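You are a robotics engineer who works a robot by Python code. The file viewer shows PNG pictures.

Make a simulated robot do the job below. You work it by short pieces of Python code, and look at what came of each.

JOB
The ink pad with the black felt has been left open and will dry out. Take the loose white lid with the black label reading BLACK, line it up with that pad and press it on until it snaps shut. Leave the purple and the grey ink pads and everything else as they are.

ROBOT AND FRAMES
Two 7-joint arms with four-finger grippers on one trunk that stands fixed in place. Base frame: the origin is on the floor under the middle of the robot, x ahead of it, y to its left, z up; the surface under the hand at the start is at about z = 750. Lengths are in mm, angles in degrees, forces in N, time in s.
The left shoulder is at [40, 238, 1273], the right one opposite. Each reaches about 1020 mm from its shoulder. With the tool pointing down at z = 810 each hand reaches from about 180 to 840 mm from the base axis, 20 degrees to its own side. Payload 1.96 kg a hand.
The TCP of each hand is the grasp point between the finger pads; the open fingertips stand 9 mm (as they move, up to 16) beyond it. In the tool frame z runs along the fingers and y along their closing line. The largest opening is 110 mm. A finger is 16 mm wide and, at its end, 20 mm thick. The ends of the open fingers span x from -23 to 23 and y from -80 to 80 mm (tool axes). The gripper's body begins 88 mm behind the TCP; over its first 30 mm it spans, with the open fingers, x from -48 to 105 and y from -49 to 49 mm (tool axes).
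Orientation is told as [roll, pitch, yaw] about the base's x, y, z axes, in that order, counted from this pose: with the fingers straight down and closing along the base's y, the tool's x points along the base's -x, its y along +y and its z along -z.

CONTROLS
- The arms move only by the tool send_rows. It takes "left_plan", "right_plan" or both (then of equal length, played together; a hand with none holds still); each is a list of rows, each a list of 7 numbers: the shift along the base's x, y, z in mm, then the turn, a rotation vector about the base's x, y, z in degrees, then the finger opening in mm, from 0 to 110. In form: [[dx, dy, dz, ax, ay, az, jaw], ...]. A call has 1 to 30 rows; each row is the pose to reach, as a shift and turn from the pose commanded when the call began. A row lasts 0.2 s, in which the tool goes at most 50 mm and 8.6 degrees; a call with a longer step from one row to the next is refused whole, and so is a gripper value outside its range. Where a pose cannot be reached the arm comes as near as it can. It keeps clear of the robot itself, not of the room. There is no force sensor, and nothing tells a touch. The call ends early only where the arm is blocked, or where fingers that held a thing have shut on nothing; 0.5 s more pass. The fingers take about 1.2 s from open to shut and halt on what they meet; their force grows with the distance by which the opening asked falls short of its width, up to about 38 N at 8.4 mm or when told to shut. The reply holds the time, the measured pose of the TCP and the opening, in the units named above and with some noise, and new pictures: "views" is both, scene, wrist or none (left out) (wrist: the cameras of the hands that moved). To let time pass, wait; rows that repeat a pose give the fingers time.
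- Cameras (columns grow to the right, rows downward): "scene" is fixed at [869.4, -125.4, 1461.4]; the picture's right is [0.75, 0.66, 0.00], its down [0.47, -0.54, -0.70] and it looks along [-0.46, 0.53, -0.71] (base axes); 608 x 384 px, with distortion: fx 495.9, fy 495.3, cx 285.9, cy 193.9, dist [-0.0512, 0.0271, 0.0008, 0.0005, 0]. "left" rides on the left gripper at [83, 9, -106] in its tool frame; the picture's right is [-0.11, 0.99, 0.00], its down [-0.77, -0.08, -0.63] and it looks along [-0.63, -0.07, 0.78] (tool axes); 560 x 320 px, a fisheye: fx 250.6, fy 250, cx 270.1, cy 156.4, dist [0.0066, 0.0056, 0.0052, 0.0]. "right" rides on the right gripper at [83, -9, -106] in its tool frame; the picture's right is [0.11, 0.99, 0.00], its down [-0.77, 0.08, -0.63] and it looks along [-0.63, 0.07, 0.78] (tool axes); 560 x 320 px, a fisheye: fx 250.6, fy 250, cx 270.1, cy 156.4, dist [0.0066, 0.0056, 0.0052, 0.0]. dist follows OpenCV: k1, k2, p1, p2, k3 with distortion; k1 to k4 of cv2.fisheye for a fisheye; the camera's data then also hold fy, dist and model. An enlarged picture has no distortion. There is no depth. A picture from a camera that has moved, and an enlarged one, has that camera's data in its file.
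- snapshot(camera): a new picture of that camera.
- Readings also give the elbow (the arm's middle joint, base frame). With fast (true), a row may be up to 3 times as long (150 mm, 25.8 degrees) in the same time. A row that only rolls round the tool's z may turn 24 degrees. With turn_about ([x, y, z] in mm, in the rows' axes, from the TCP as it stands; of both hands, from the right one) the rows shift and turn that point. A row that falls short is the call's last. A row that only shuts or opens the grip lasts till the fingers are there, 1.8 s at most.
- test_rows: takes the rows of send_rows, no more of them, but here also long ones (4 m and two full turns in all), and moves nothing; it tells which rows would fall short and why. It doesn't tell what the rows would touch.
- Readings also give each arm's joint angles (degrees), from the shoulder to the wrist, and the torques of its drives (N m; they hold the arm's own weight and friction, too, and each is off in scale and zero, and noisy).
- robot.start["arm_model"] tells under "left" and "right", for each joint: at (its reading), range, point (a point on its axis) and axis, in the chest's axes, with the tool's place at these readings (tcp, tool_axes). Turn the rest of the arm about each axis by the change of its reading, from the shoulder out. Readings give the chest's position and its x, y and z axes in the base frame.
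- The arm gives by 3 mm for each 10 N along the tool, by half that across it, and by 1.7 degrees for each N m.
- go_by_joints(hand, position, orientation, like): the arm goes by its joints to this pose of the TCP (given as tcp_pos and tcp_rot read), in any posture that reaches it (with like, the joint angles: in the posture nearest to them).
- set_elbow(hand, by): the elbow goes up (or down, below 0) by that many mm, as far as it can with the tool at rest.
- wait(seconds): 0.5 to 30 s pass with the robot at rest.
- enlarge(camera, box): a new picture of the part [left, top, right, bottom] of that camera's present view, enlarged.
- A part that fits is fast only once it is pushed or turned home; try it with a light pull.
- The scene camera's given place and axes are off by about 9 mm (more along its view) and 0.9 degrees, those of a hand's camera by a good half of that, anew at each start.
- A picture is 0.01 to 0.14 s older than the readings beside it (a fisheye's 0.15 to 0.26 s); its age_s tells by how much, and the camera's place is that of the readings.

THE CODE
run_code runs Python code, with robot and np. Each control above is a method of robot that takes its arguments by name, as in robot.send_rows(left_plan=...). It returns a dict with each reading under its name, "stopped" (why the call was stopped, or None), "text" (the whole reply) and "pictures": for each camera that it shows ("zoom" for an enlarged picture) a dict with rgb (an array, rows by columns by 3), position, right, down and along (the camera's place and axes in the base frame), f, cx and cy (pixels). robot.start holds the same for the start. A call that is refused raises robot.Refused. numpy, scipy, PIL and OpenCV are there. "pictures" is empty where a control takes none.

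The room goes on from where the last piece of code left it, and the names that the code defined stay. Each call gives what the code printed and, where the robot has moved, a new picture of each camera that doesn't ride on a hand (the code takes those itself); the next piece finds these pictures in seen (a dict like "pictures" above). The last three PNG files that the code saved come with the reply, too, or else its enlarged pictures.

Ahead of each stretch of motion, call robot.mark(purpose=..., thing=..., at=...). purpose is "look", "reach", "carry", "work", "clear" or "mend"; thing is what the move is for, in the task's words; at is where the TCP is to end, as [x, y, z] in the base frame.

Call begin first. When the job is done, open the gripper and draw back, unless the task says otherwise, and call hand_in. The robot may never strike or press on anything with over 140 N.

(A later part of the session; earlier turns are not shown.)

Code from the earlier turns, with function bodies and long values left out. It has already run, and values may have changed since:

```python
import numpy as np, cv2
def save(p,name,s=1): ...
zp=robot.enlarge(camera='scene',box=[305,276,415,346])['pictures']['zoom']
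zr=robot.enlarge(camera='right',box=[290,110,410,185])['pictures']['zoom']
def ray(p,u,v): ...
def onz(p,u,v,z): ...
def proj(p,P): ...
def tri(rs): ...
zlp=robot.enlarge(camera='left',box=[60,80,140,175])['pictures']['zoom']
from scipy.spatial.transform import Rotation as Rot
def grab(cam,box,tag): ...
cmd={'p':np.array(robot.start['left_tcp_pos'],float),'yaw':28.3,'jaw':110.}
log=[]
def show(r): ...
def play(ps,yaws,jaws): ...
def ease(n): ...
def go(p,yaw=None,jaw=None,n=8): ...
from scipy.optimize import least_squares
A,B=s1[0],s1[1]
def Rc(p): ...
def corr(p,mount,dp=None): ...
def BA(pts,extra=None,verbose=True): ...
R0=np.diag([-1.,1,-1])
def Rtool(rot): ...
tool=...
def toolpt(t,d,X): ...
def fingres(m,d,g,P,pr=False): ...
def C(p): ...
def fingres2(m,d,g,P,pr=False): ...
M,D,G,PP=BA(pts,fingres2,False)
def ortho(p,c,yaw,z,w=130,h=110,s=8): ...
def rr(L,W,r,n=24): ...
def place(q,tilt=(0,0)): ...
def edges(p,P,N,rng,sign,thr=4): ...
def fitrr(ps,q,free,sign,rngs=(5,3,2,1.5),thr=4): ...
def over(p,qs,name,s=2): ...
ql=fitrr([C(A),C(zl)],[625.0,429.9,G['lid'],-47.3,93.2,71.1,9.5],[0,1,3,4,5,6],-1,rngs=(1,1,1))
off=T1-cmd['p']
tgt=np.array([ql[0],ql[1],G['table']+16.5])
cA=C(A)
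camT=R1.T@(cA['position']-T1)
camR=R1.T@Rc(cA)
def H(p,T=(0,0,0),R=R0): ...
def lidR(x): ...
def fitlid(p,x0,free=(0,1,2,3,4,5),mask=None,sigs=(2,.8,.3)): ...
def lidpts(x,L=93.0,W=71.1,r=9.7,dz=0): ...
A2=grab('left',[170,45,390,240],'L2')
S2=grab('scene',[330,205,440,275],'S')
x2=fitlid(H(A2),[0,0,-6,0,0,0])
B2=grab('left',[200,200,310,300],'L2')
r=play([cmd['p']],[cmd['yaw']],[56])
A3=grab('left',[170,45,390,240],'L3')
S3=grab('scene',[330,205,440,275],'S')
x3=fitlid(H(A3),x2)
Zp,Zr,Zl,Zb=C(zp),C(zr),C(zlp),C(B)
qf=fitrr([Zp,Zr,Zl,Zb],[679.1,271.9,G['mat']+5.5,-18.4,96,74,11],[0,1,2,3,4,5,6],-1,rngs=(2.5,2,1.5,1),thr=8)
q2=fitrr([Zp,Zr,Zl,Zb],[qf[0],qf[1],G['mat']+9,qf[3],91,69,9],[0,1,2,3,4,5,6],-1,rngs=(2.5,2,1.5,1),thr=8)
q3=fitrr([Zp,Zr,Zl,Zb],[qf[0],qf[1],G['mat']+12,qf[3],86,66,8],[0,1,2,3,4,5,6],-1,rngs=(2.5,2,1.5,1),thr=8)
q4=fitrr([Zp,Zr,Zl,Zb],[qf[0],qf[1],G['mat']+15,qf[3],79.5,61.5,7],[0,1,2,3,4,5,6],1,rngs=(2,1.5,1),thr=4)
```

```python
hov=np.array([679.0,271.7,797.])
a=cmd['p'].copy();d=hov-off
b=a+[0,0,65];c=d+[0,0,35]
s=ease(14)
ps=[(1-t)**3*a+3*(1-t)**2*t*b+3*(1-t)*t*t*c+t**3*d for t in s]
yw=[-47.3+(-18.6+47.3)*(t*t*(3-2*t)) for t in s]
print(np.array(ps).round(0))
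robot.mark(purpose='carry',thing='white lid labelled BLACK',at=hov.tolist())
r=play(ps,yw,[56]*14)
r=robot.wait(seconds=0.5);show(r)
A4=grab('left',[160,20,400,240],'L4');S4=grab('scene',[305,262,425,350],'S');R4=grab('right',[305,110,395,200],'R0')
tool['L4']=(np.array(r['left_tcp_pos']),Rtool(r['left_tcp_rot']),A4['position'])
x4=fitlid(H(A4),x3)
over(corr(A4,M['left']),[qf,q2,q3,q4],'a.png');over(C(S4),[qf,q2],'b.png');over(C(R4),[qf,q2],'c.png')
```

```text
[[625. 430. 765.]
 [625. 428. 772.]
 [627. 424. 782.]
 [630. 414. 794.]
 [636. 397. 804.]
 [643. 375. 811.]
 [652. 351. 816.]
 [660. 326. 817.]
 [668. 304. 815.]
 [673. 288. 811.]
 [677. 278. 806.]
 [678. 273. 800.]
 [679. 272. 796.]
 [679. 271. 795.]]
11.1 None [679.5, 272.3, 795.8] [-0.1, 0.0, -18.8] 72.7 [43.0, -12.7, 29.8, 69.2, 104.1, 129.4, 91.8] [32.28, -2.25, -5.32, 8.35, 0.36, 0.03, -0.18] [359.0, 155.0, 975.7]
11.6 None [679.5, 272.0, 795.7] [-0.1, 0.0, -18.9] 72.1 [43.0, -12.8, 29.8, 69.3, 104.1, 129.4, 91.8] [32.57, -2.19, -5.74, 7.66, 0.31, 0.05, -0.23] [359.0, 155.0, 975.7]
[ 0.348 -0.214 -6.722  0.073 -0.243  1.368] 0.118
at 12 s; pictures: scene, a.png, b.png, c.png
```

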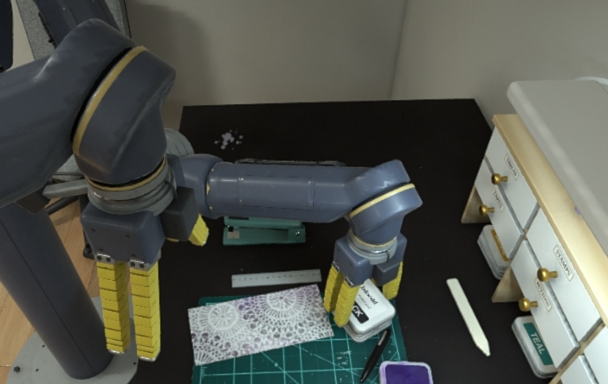

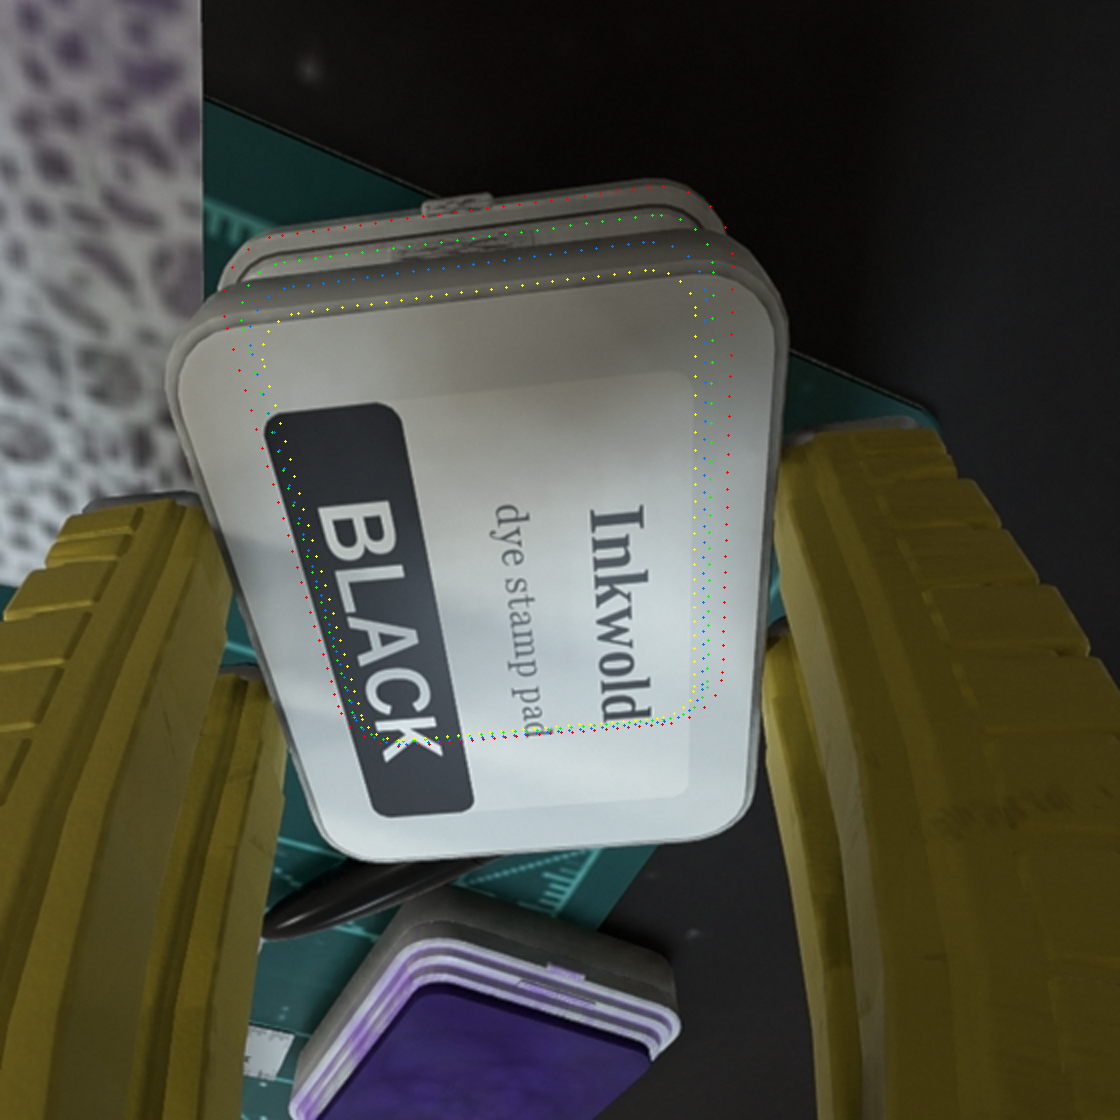

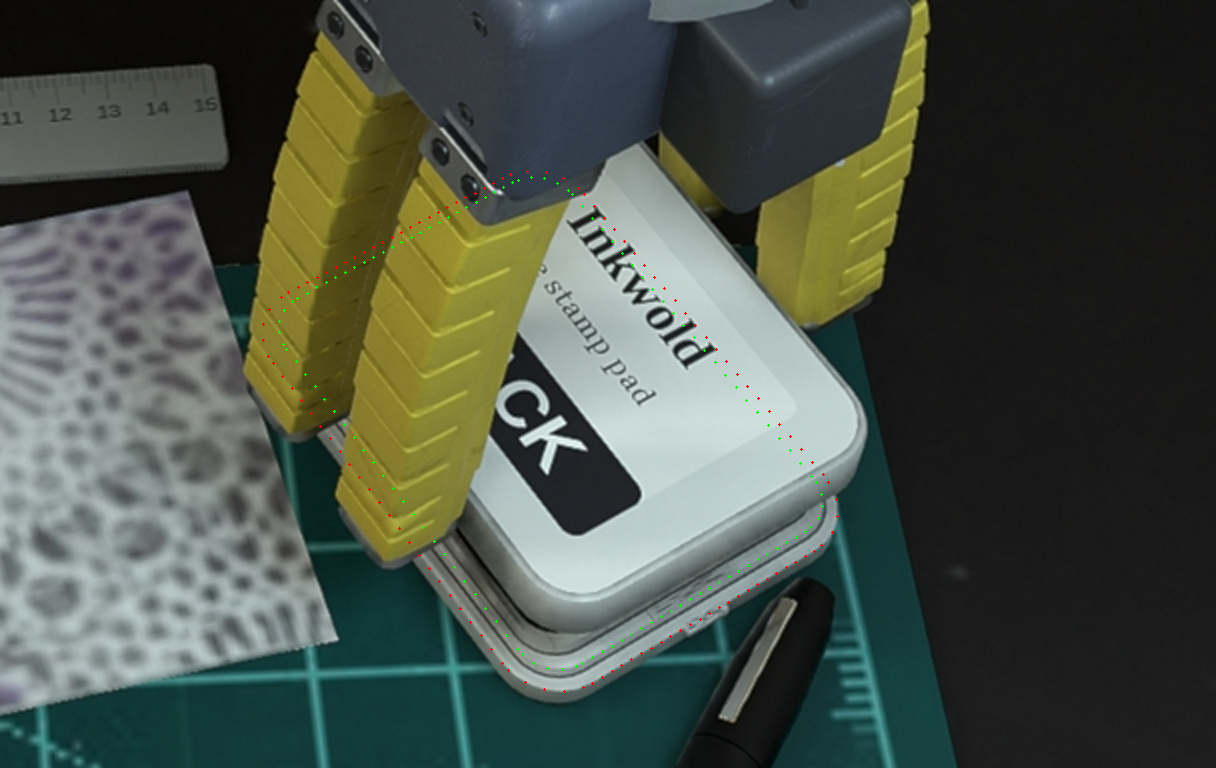

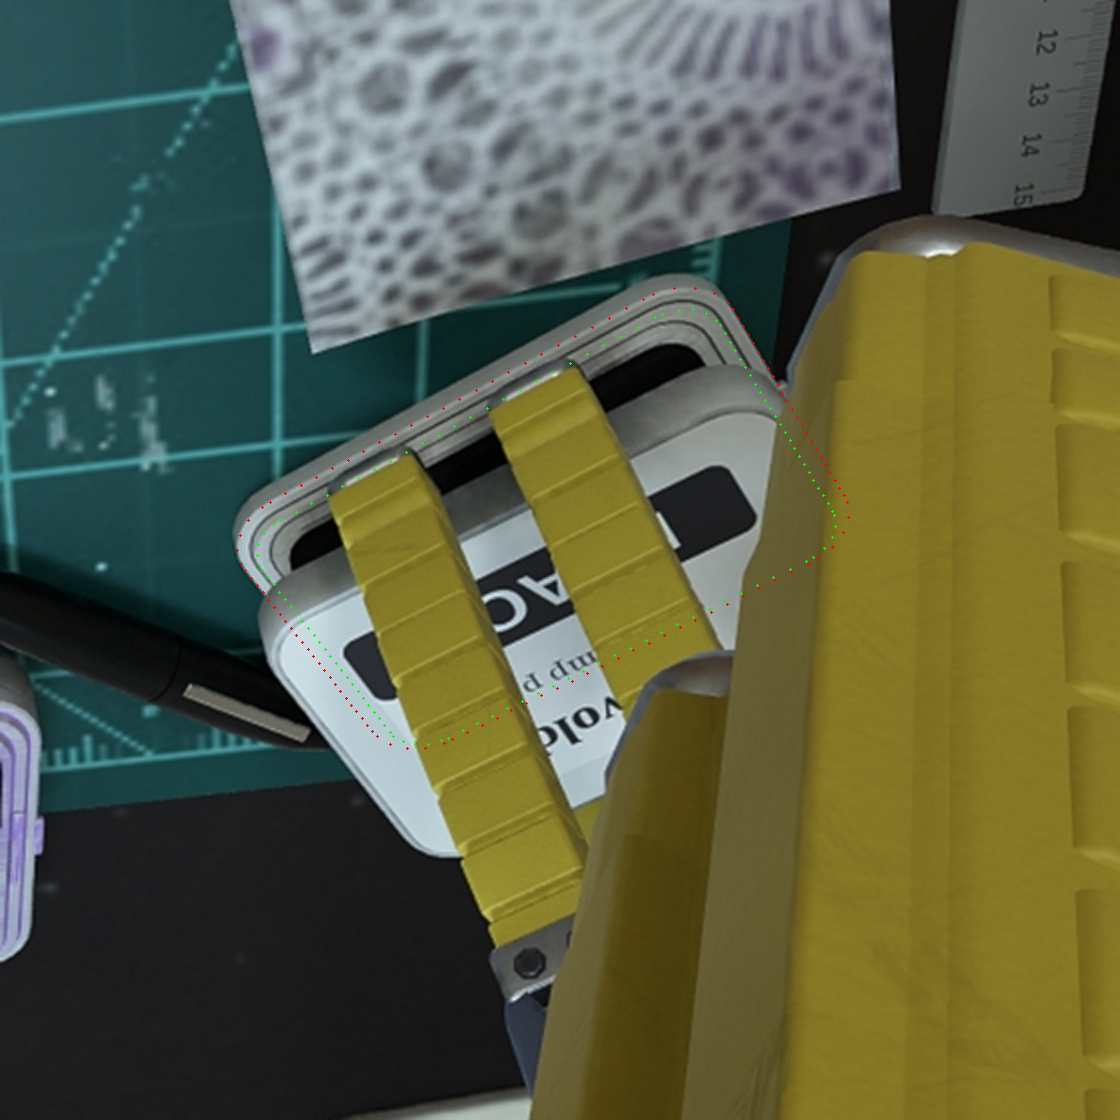

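```python
def lidPN(x,L=93.02,W=71.1,r=9.7,dz=0,c=(0,0)):
    P,N=rr(L,W,r);R=lidR(x);return (P+[c[0],c[1],dz])@R.T+x[:3],N@R.T
# the black band's outline in the lid frame
cs=np.array([onz(cA,u/2,v/2,G['lid']) for u,v in [(269,337),(443,320),(517,936),(378,946)]]);c=cs.mean(0)
qb=fitrr([cA],[c[0],c[1],G['lid'],ql[3],np.linalg.norm(cs[0]-cs[3]),np.linalg.norm(cs[0]-cs[1]),3],[0,1,4,5,6],1,rngs=(3,2,1))
bc=(Rot.from_euler('z',-ql[3],degrees=True).apply(qb[:3]-ql[:3]))[:2];print(bc)
def inpoly(uv,poly): return np.array([cv2.pointPolygonTest(np.array(poly,np.float32)/2,(float(u),float(v)),False)>0 for u,v in uv])
def fitlidE(ps,x,polys=None,free=(0,1,2,3,4,5),rngs=(2,1.5,1,1)):
    x=np.array(x,float);free=list(free)
    shapes=[(dict(),-1),(dict(L=qb[4],W=qb[5],r=qb[6],c=bc),1)]
    for rng in rngs:
        E=[]
        for i,p in enumerate(ps):
            for kw,sgn in shapes:
                e,n,ok=edges(p,*lidPN(x,**kw),rng,sgn,5)
                if polys and polys[i] is not None: ok&=np.any([inpoly(e,pl) for pl in polys[i]],0)
                E.append((p,kw,e,n,ok))
        def res(y):
            xx=x.copy();xx[free]=y
            return np.concatenate([((proj(p,lidPN(xx,**kw)[0])-e)*n).sum(1)[ok] for p,kw,e,n,ok in E])
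        s=least_squares(res,x[free],loss='cauchy',f_scale=.3);x[free]=s.x
    print(x,[int(e[4].sum()) for e in E],np.median(abs(s.fun)).round(2));return x
fitlidE([H(A3)],x3)
x4e=fitlidE([H(A4)],x4)
cA4=corr(A4,M['left'])
def toworld(x,cam):
    R=Rc(cam)@camR.T;T=cam['position']-R@camT;Q=R@R0
    e=Rot.from_matrix(Q@lidR(x)).as_euler('xyz',degrees=True)
    return np.r_[T+Q@x[:3],e[2],e[0],e[1]]
xw=toworld(x4e,cA4);print('by readings',xw)
polS=[[(640,150),(730,230),(870,400),(860,480),(570,620),(475,490),(530,290),(590,200)]]
polR=[[(255,630),(350,580),(455,860),(410,860)],[(470,530),(525,505),(580,630),(500,680)],[(635,450),(750,395),(780,420),(745,580),(700,600)]]
xw2=fitlidE([C(S4),C(R4)],xw,[polS,polR],rngs=(4,3,2,1,1))
xw3=fitlidE([C(S4),C(R4)],np.r_[xw2[:4],xw[4:]],[polS,polR],free=(0,1,2,3))
over(C(S4),[lidPN(xw2)[0],lidPN(xw2,qb[4],qb[5],qb[6],c=bc)[0],lidPN(xw2,96.8,74.8,11.5,-11.5)[0]],'b.png');over(C(R4),[lidPN(xw2)[0],lidPN(xw2,qb[4],qb[5],qb[6],c=bc)[0],lidPN(xw2,96.8,74.8,11.5,-11.5)[0]],'c.png')
N4=grab('left',[200,30,340,130],'L4');over(corr(N4,M['left']),[qf,q2],'a.png')
```

```text
[611.916 417.893 759.134 -47.308  72.06   17.275   3.147] [116] 0.01
[  0.084 -17.742]
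[ 0.278 -0.223 -6.484  0.068 -0.101 -0.003] [96, 116] 0.09
[ 0.308 -0.202 -6.656  0.094 -0.154  1.408] [88, 116] 0.07
by readings [679.183 272.254 790.518 -18.987  -0.134   1.302]
[679.751 272.554 788.997 -19.06   -0.228   0.961] [53, 55, 40, 73] 0.11
[679.704 272.438 789.22  -18.969  -0.134   1.302] [52, 55, 44, 84] 0.2
at 12 s; pictures: b.png, c.png, a.png
```

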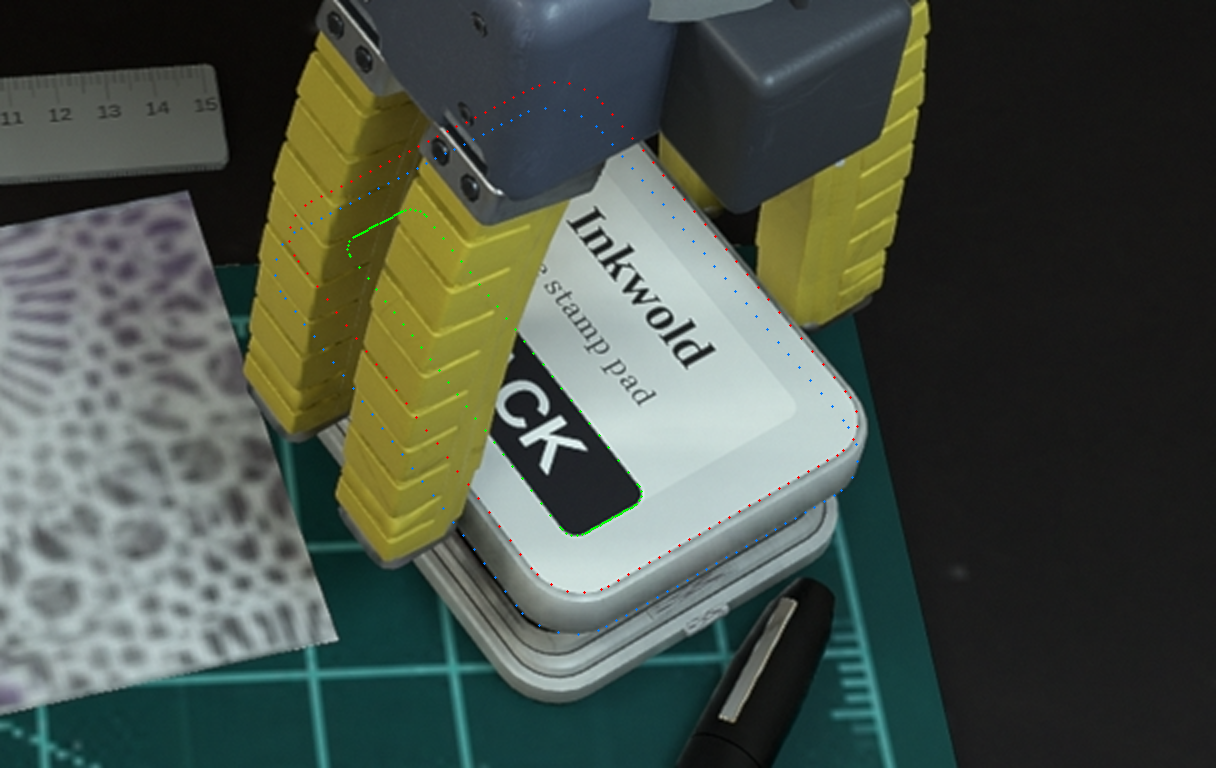

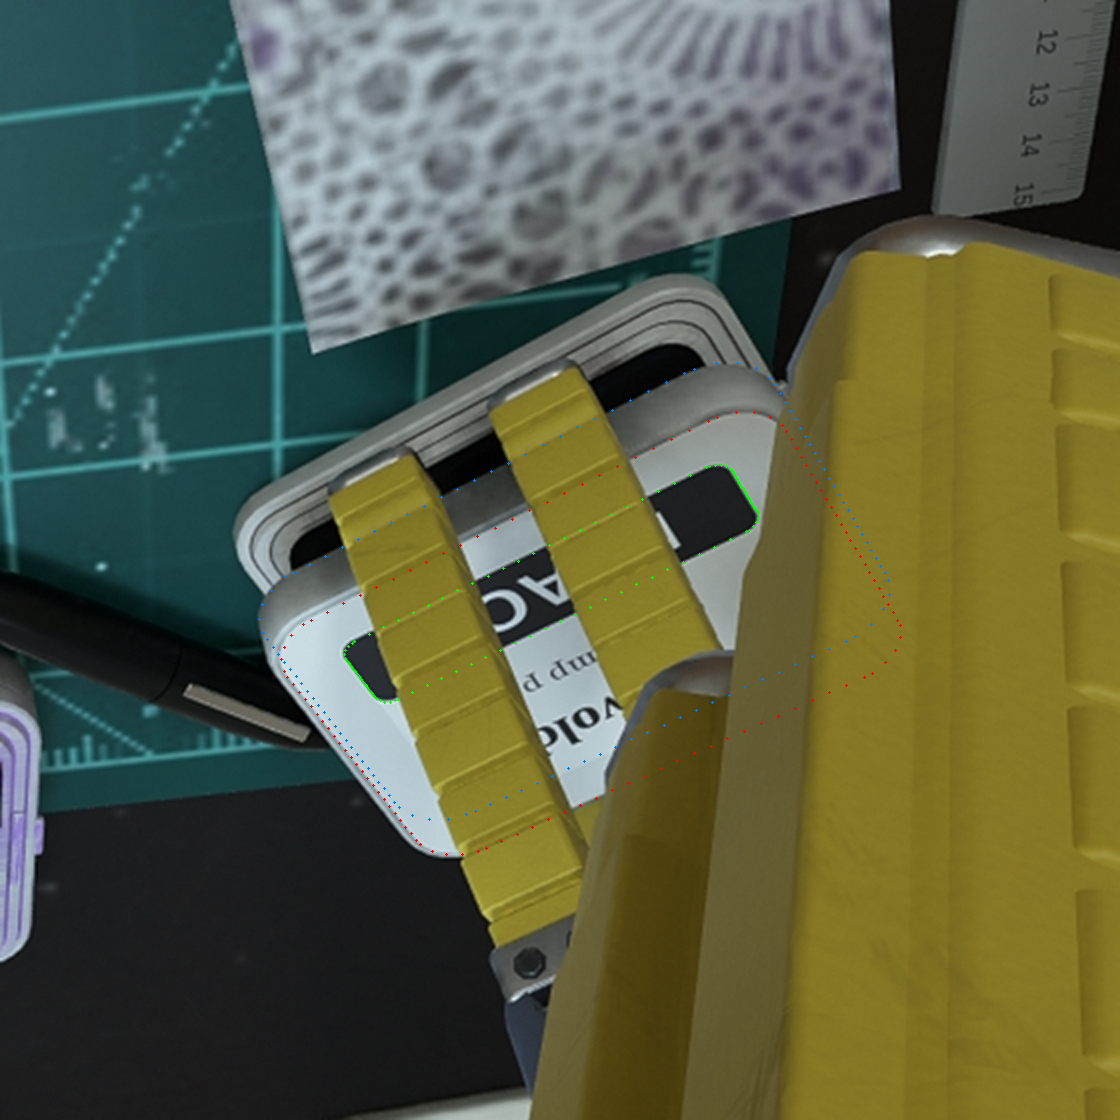

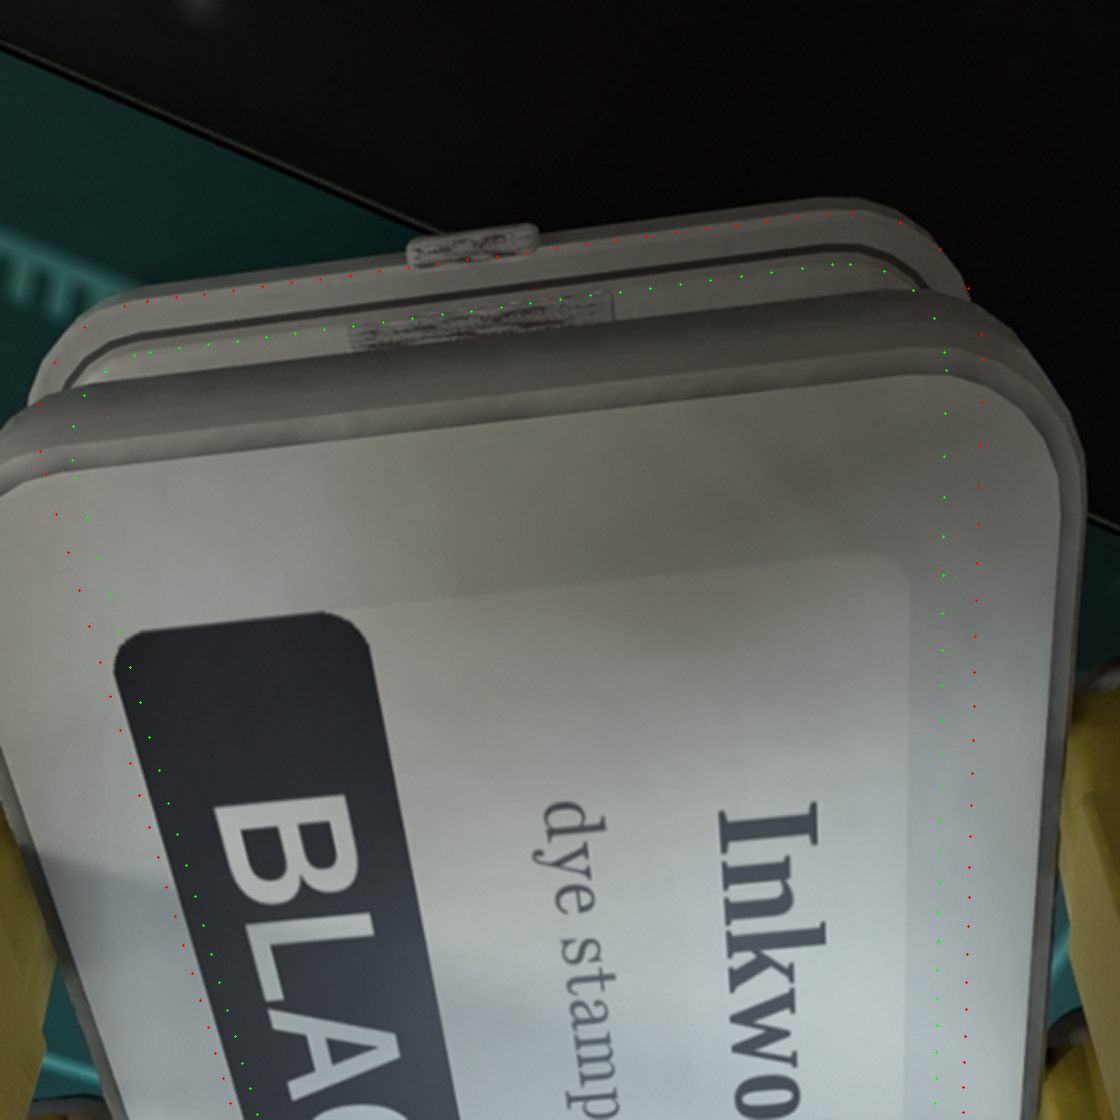

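```python
cN=corr(N4,M['left'])
ex=np.array([np.cos(np.radians(-18.58)),np.sin(np.radians(-18.58)),0]);ey=np.cross([0,0,1],ex)
for nm,uvs,z in (('tab',[(406,250),(539,236)],757.1+1.3),('bead',[(348,328),(612,292)],759.3+1.3),('step2',[(200,334),(800,258)],759.3+1.3)):
    print(nm,[((onz(cN,u/2,v/2,z)-xw[:3])@np.c_[ex,ey]).round(2) for u,v in uvs])
def rel(d,rv=(0,0,0),jaw=None,n=5,s=None):
    jaw=cmd['jaw'] if jaw is None else jaw;s=ease(n) if s is None else s
    rows=[[*(np.array(d,float)*k).tolist(),*(np.array(rv,float)*k).tolist(),float(cmd['jaw']+(jaw-cmd['jaw'])*k)] for k in s]
    r=robot.send_rows(left_plan=rows);cmd['p']=cmd['p']+np.array(d)*s[-1];cmd['yaw']+=rv[2]*s[-1];cmd['jaw']=jaw
    log.append((dict(cmd),{k:v for k,v in r.items() if k!='pictures'}));show(r);return r
d=-0.85*ex-1.05*ey+[0,0,-15.0];rv=-1.15*ey+0.18*ex+[0,0,0.42]
robot.mark(purpose='carry',thing='white lid labelled BLACK',at=(np.array([679.5,272.1,795.8])+d).round(1).tolist())
r=rel(d,rv,n=5)
r=robot.wait(seconds=0.5);show(r)
def look(tag,xprev,xwprev,dz):
    a=grab('left',[160,20,400,240],tag);s=grab('scene',[305,262,425,350],'S');rr_=grab('right',[305,110,395,200],'R0')
    xh=fitlidE([H(a)],xprev,rngs=(6,4,2,1,1))
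    w=toworld(xh,corr(a,M['left']));print('by readings',w)
    w0=w+np.r_[xw2[:3]-xw[:3],0,0,0]
    pS=[np.array(p)+2*(proj(C(s),w0[:3])-proj(C(S4),xw2[:3])) for p in polS];pR=[np.array(p)+2*(proj(C(rr_),w0[:3])-proj(C(R4),xw2[:3])) for p in polR]
    q=dict(rr_);q.update({k:zr[k] for k in('position','right','down','along')})
    w2=fitlidE([C(s),C(q)],w0,[pS,pR],rngs=(4,3,2,1,1))
    print('lid - pad, along/across',(w2[:3]-[679.0,271.7,0])@np.c_[ex,ey],'top',w2[2])
    return a,s,q,xh,w2
A5,S5,R5,x5,w5=look('L5',x4e,xw2,-15)
print(zr['position'],R4['position'],zr['along'],R4['along'])
N5=grab('left',[180,30,360,150],'L5');save(N5,'a.png',2);over(C(S5),[lidPN(w5)[0],qf],'b.png');over(C(R5),[lidPN(w5)[0],qf],'c.png')
```

```text
tab [array([-49.97,  -5.97]), array([-49.74,   3.98])]
bead [array([-45.65, -10.98]), array([-45.81,   8.98])]
step2 [array([-46.54, -22.15]), array([-46.48,  22.9 ])]
12.9 None [677.0, 271.4, 780.7] [0.4, -1.0, -18.3] 72.4 [41.8, -13.3, 30.4, 69.2, 106.7, 125.2, 95.0] [31.84, -2.74, -5.17, 9.49, 0.27, -0.01, -0.1] [349.9, 150.9, 966.6]
13.4 None [676.9, 271.4, 780.9] [0.5, -1.0, -18.3] 72.4 [41.8, -13.3, 30.4, 69.2, 106.7, 125.2, 95.0] [32.08, -1.91, -6.08, 8.6, 0.4, -0.04, -0.11] [349.9, 150.9, 966.6]
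[ 0.31  -0.21  -6.626  0.1   -0.139  1.466] [89, 116] 0.08
by readings [677.589 268.969 774.515 -18.448   0.362   0.448]
[678.422 269.936 775.843 -19.909   4.152   0.663] [41, 29, 28, 62] 0.21
lid - pad, along/across [ 0.014 -1.856] top 775.8434091470244
[ 522.3  -48.2 1153.3] [ 522.3  -48.2 1153.2] [ 0.52   0.356 -0.776] [ 0.52   0.356 -0.776]
at 13 s; pictures: scene, a.png, b.png, c.png
```

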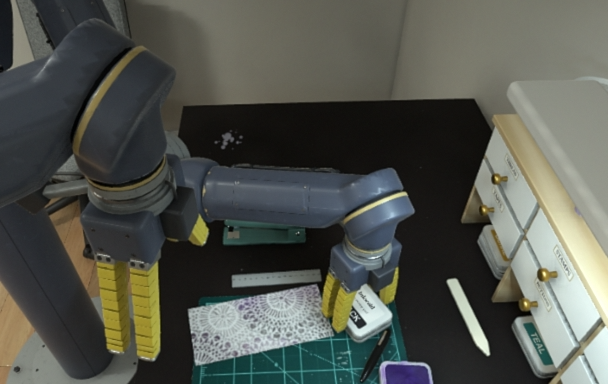

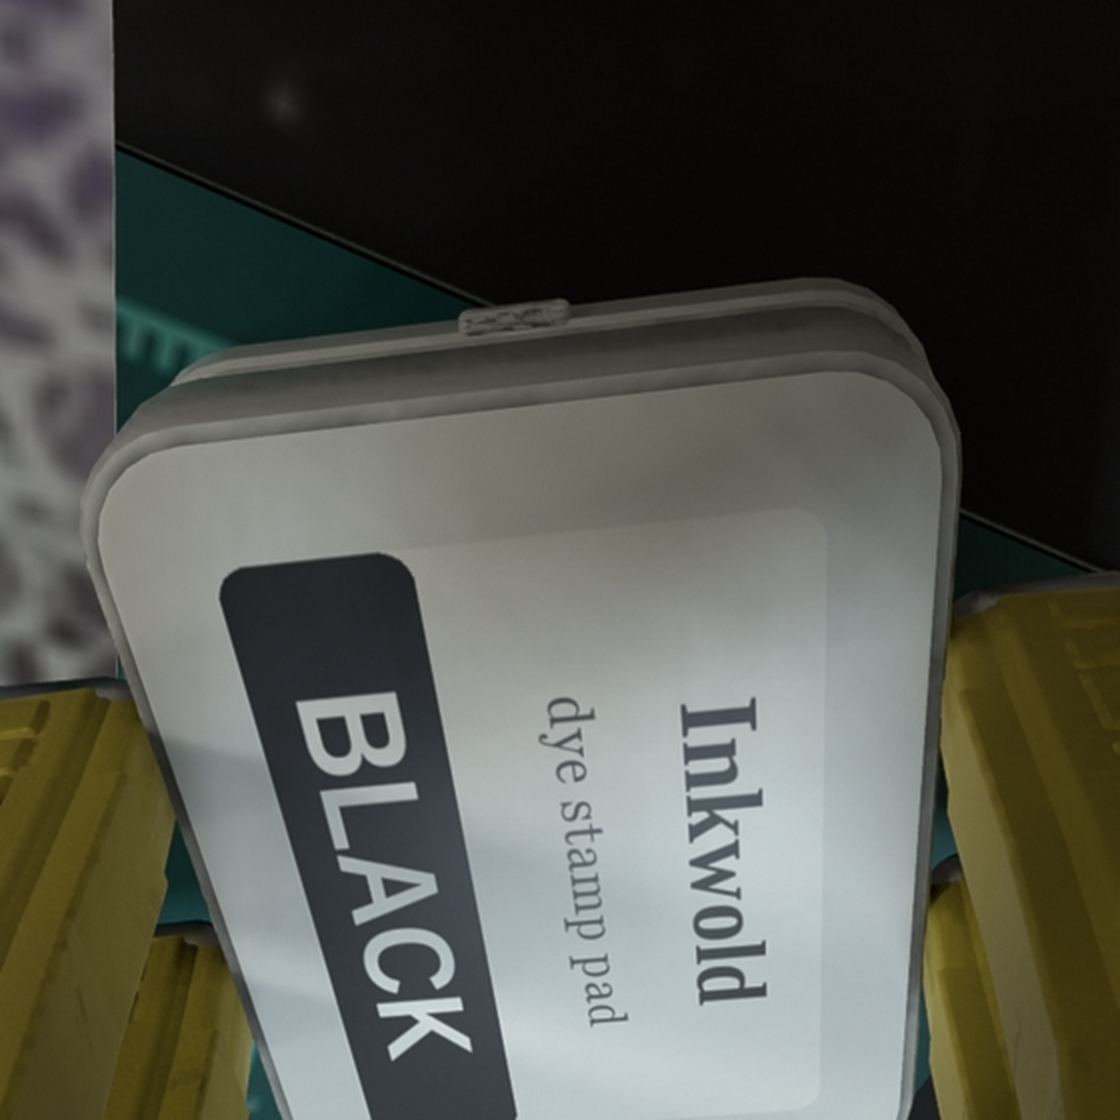

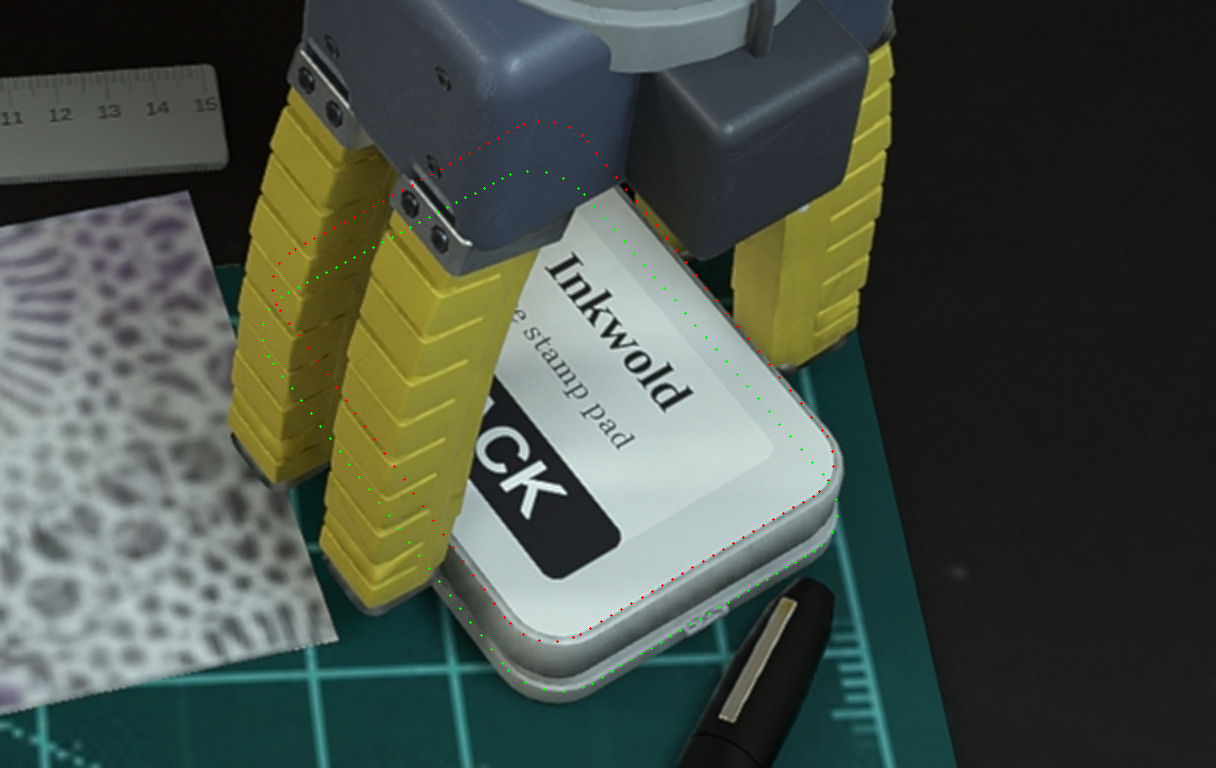

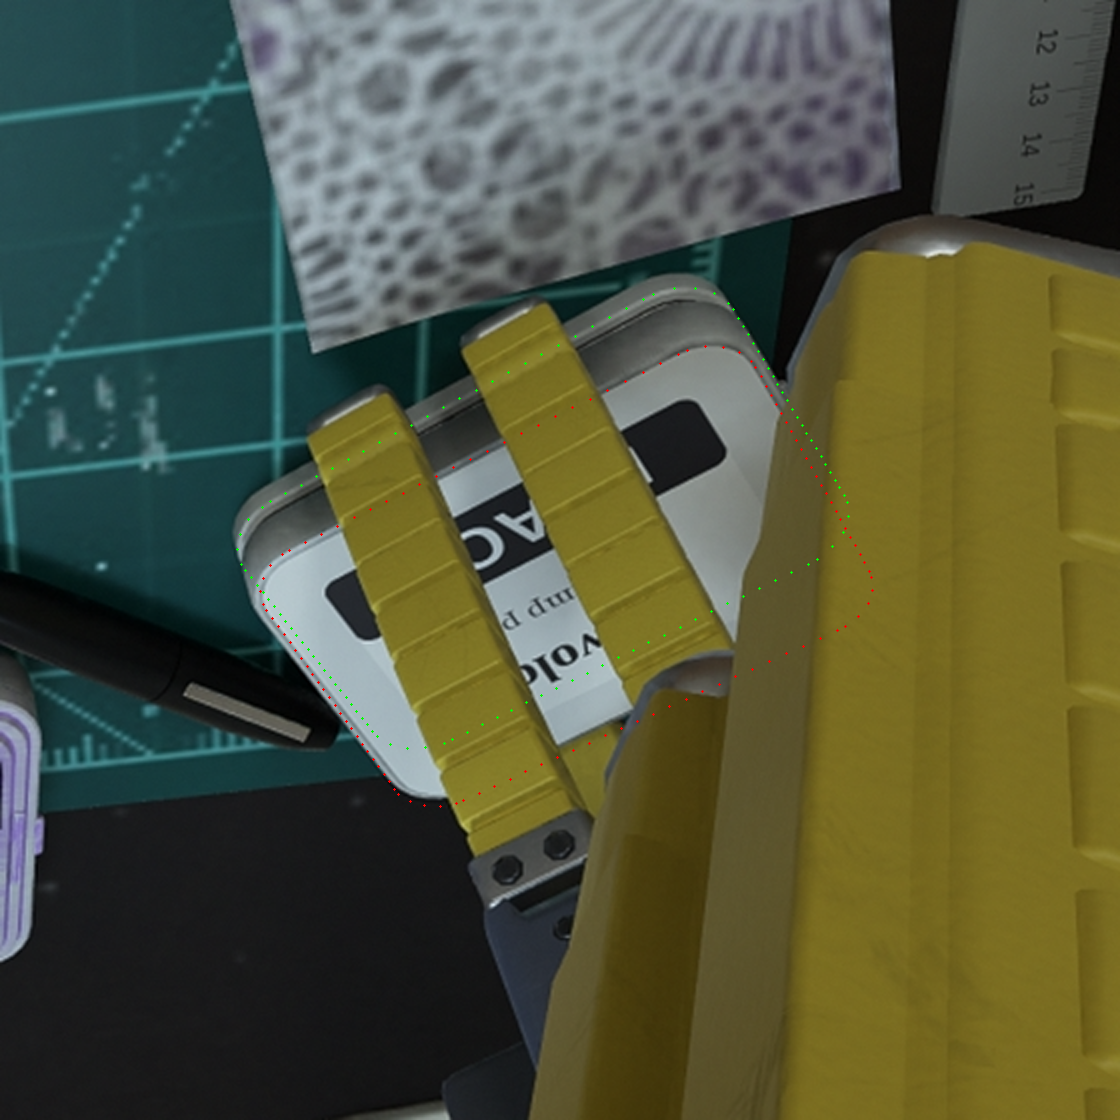

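```python
def refit(s,q,w0,rngs=(3,2,1,1)):
    w0=np.array(w0,float)
    pS=[np.array(p)+2*(proj(C(s),w0[:3])-proj(C(S4),xw2[:3])) for p in polS];pR=[np.array(p)+2*(proj(C(q),w0[:3])-proj(C(R4),xw2[:3])) for p in polR]
    w=fitlidE([C(s),C(q)],w0,[pS,pR],free=(0,1,2),rngs=rngs)
    w=fitlidE([C(s),C(q)],w,[pS,pR],rngs=(1.5,1,1))
    print('lid - pad',(w[:3]-[679.0,271.7,0])@np.c_[ex,ey],'top',w[2]);return w
w5=refit(S5,R5,[678.6,271.4,774,-18.5,0,0])
def camfrom(p,xh,w):
    Q=lidR(w)@lidR(xh).T;T=w[:3]-Q@xh[:3];return H(p,T,Q@R0)
c5=camfrom(N5,x5,w5)
print([((onz(c5,u/2,v/2,757.1)-w5[:3])@np.c_[ex,ey]).round(2) for u,v in [(458,323),(571,312)]])
c4=camfrom(N4,x4e,xw2)
print([((onz(c4,u/2,v/2,757.1)-[679,271.7,0])@np.c_[ex,ey]).round(2) for u,v in [(406,250),(539,236)]])
over(c5,[qf,lidPN(w5,96.8,74.8,11.5,-11.5)[0]],'a.png');over(C(S5),[lidPN(w5)[0],qf],'b.png');over(C(R5),[lidPN(w5)[0],qf],'c.png')
```

```text
[678.164 270.787 774.015 -18.5     0.      0.   ] [53, 55, 33, 80] 0.1
[678.137 270.724 774.149 -18.483   0.381   0.144] [53, 55, 40, 84] 0.11
lid - pad [-0.507 -1.201] top 774.1486996320152
[array([-48.88,  -3.7 ]), array([-48.67,   6.32])]
[array([-49.45,  -4.85]), array([-49.21,   5.06])]
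at 13 s; pictures: a.png, b.png, c.png
```

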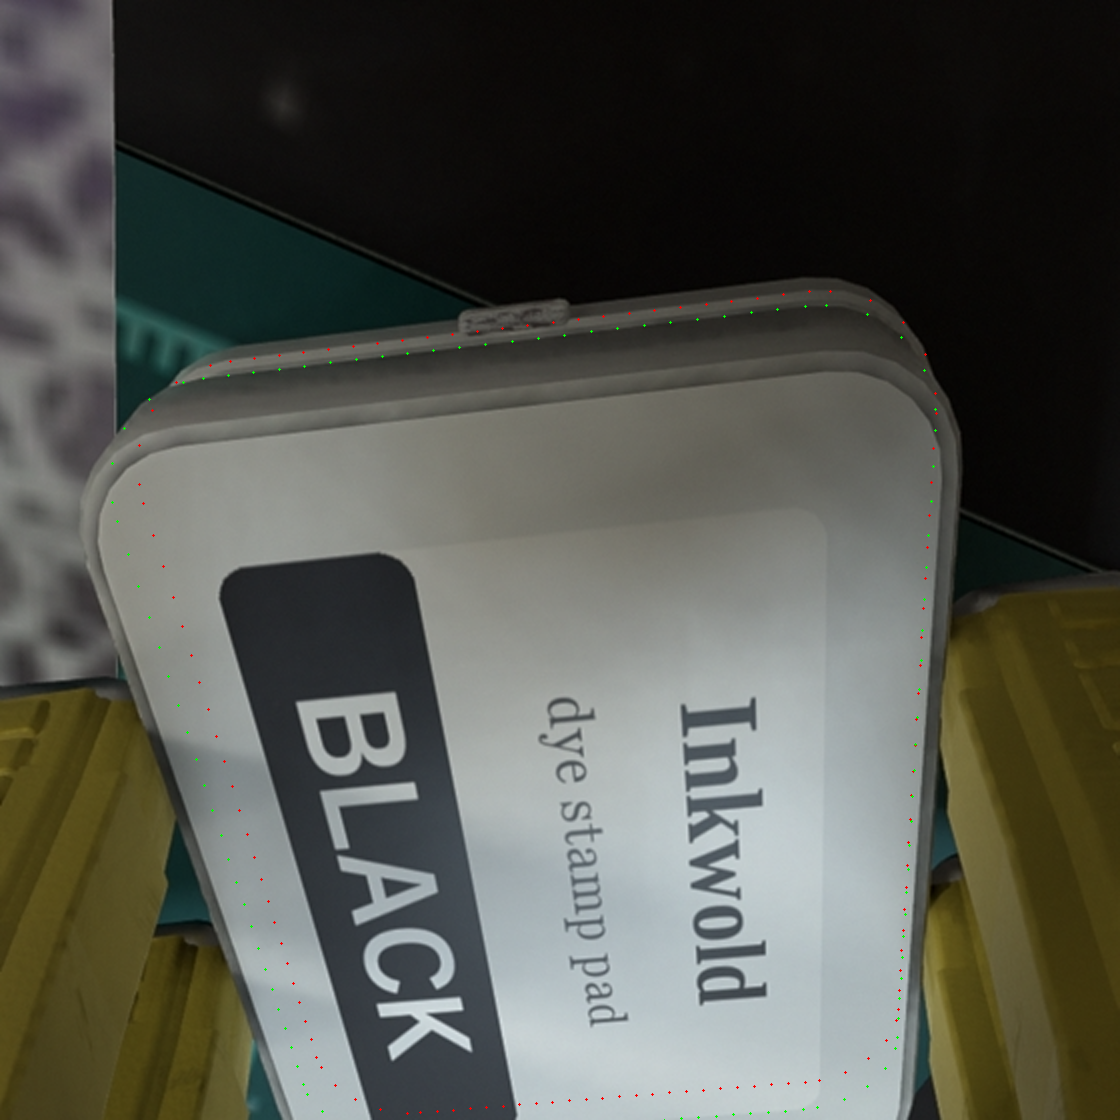

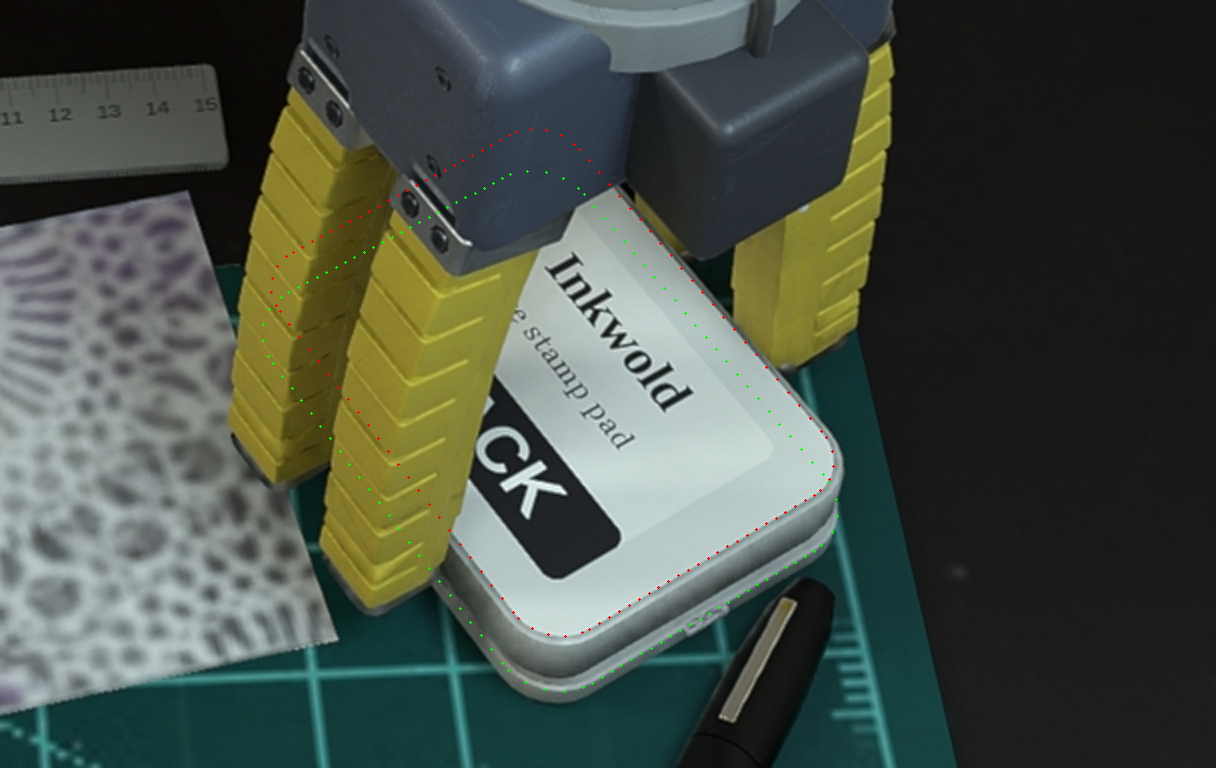

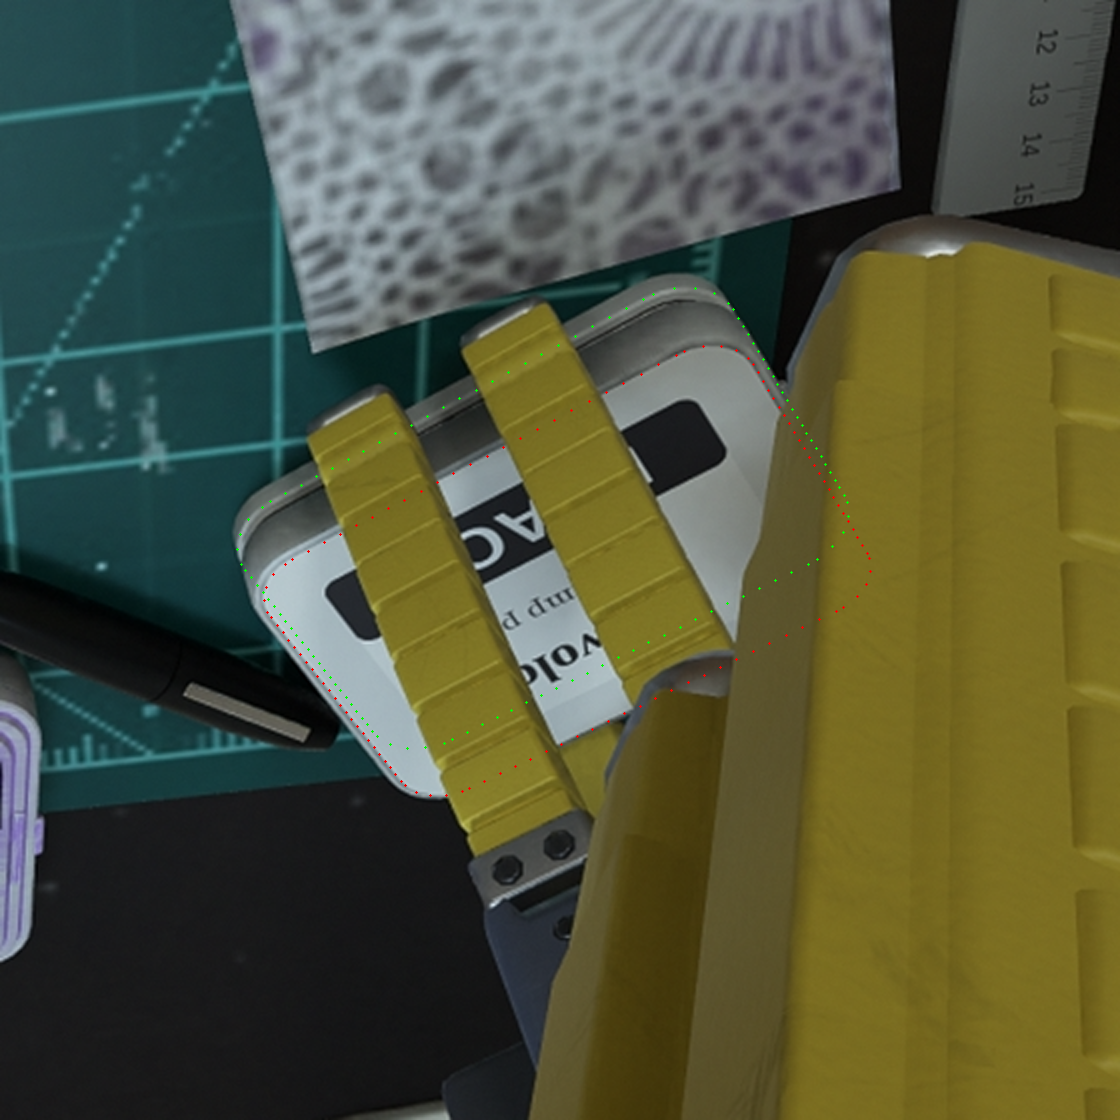

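```python
d=0.45*ex+1.0*ey+[0,0,-2.6];rv=-0.3*ex-0.12*ey+[0,0,-0.05]
robot.mark(purpose='carry',thing='white lid labelled BLACK',at=[678.6,271.9,778.2])
r=rel(d,rv,n=3)
r=robot.wait(seconds=0.5);show(r)
def look(tag,xprev,w0):
    a=grab('left',[160,20,400,240],tag);s=grab('scene',[305,262,425,350],'S');q=grab('right',[305,110,395,200],'R0')
    q.update({k:zr[k] for k in('position','right','down','along')})
    xh=fitlid(H(a),xprev);xh=fitlidE([H(a)],xh)
    w=refit(s,q,w0)
    n=grab('left',[180,30,360,150],tag)
    over(camfrom(n,xh,w),[qf,lidPN(w,96.8,74.8,11.5,-11.5)[0]],'a.png');over(C(s),[lidPN(w)[0],qf],'b.png');over(C(q),[lidPN(w)[0],qf],'c.png')
    return a,s,q,n,xh,w
A6,S6,R6,N6,x6,w6=look('L6',x5,[678.9,271.5,771.5,-18.5,0,0])
```

```text
14.5 None [678.2, 270.9, 778.1] [-0.2, -1.2, -18.4] 72.4 [42.0, -13.0, 30.8, 68.6, 107.5, 124.8, 95.1] [31.21, -3.11, -5.72, 7.36, 0.16, -0.03, -0.15] [351.6, 155.9, 969.3]
15.0 None [678.1, 271.0, 778.1] [-0.2, -1.2, -18.4] 72.4 [42.0, -13.0, 30.8, 68.6, 107.5, 124.8, 95.1] [31.81, -1.5, -5.07, 7.83, 0.35, -0.02, -0.09] [351.6, 155.9, 969.3]
[ 0.353 -0.218 -6.676  0.075 -0.252  1.458] 0.113
[ 0.306 -0.207 -6.596  0.102 -0.156  1.507] [88, 116] 0.09
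[679.188 271.676 771.81  -18.5     0.      0.   ] [59, 55, 46, 83] 0.2
[679.193 271.73  771.721 -18.457  -0.387  -0.04 ] [59, 55, 41, 79] 0.11
lid - pad [0.173 0.09 ] top 771.7210540703171
at 15 s; pictures: scene, a.png, b.png, c.png
```

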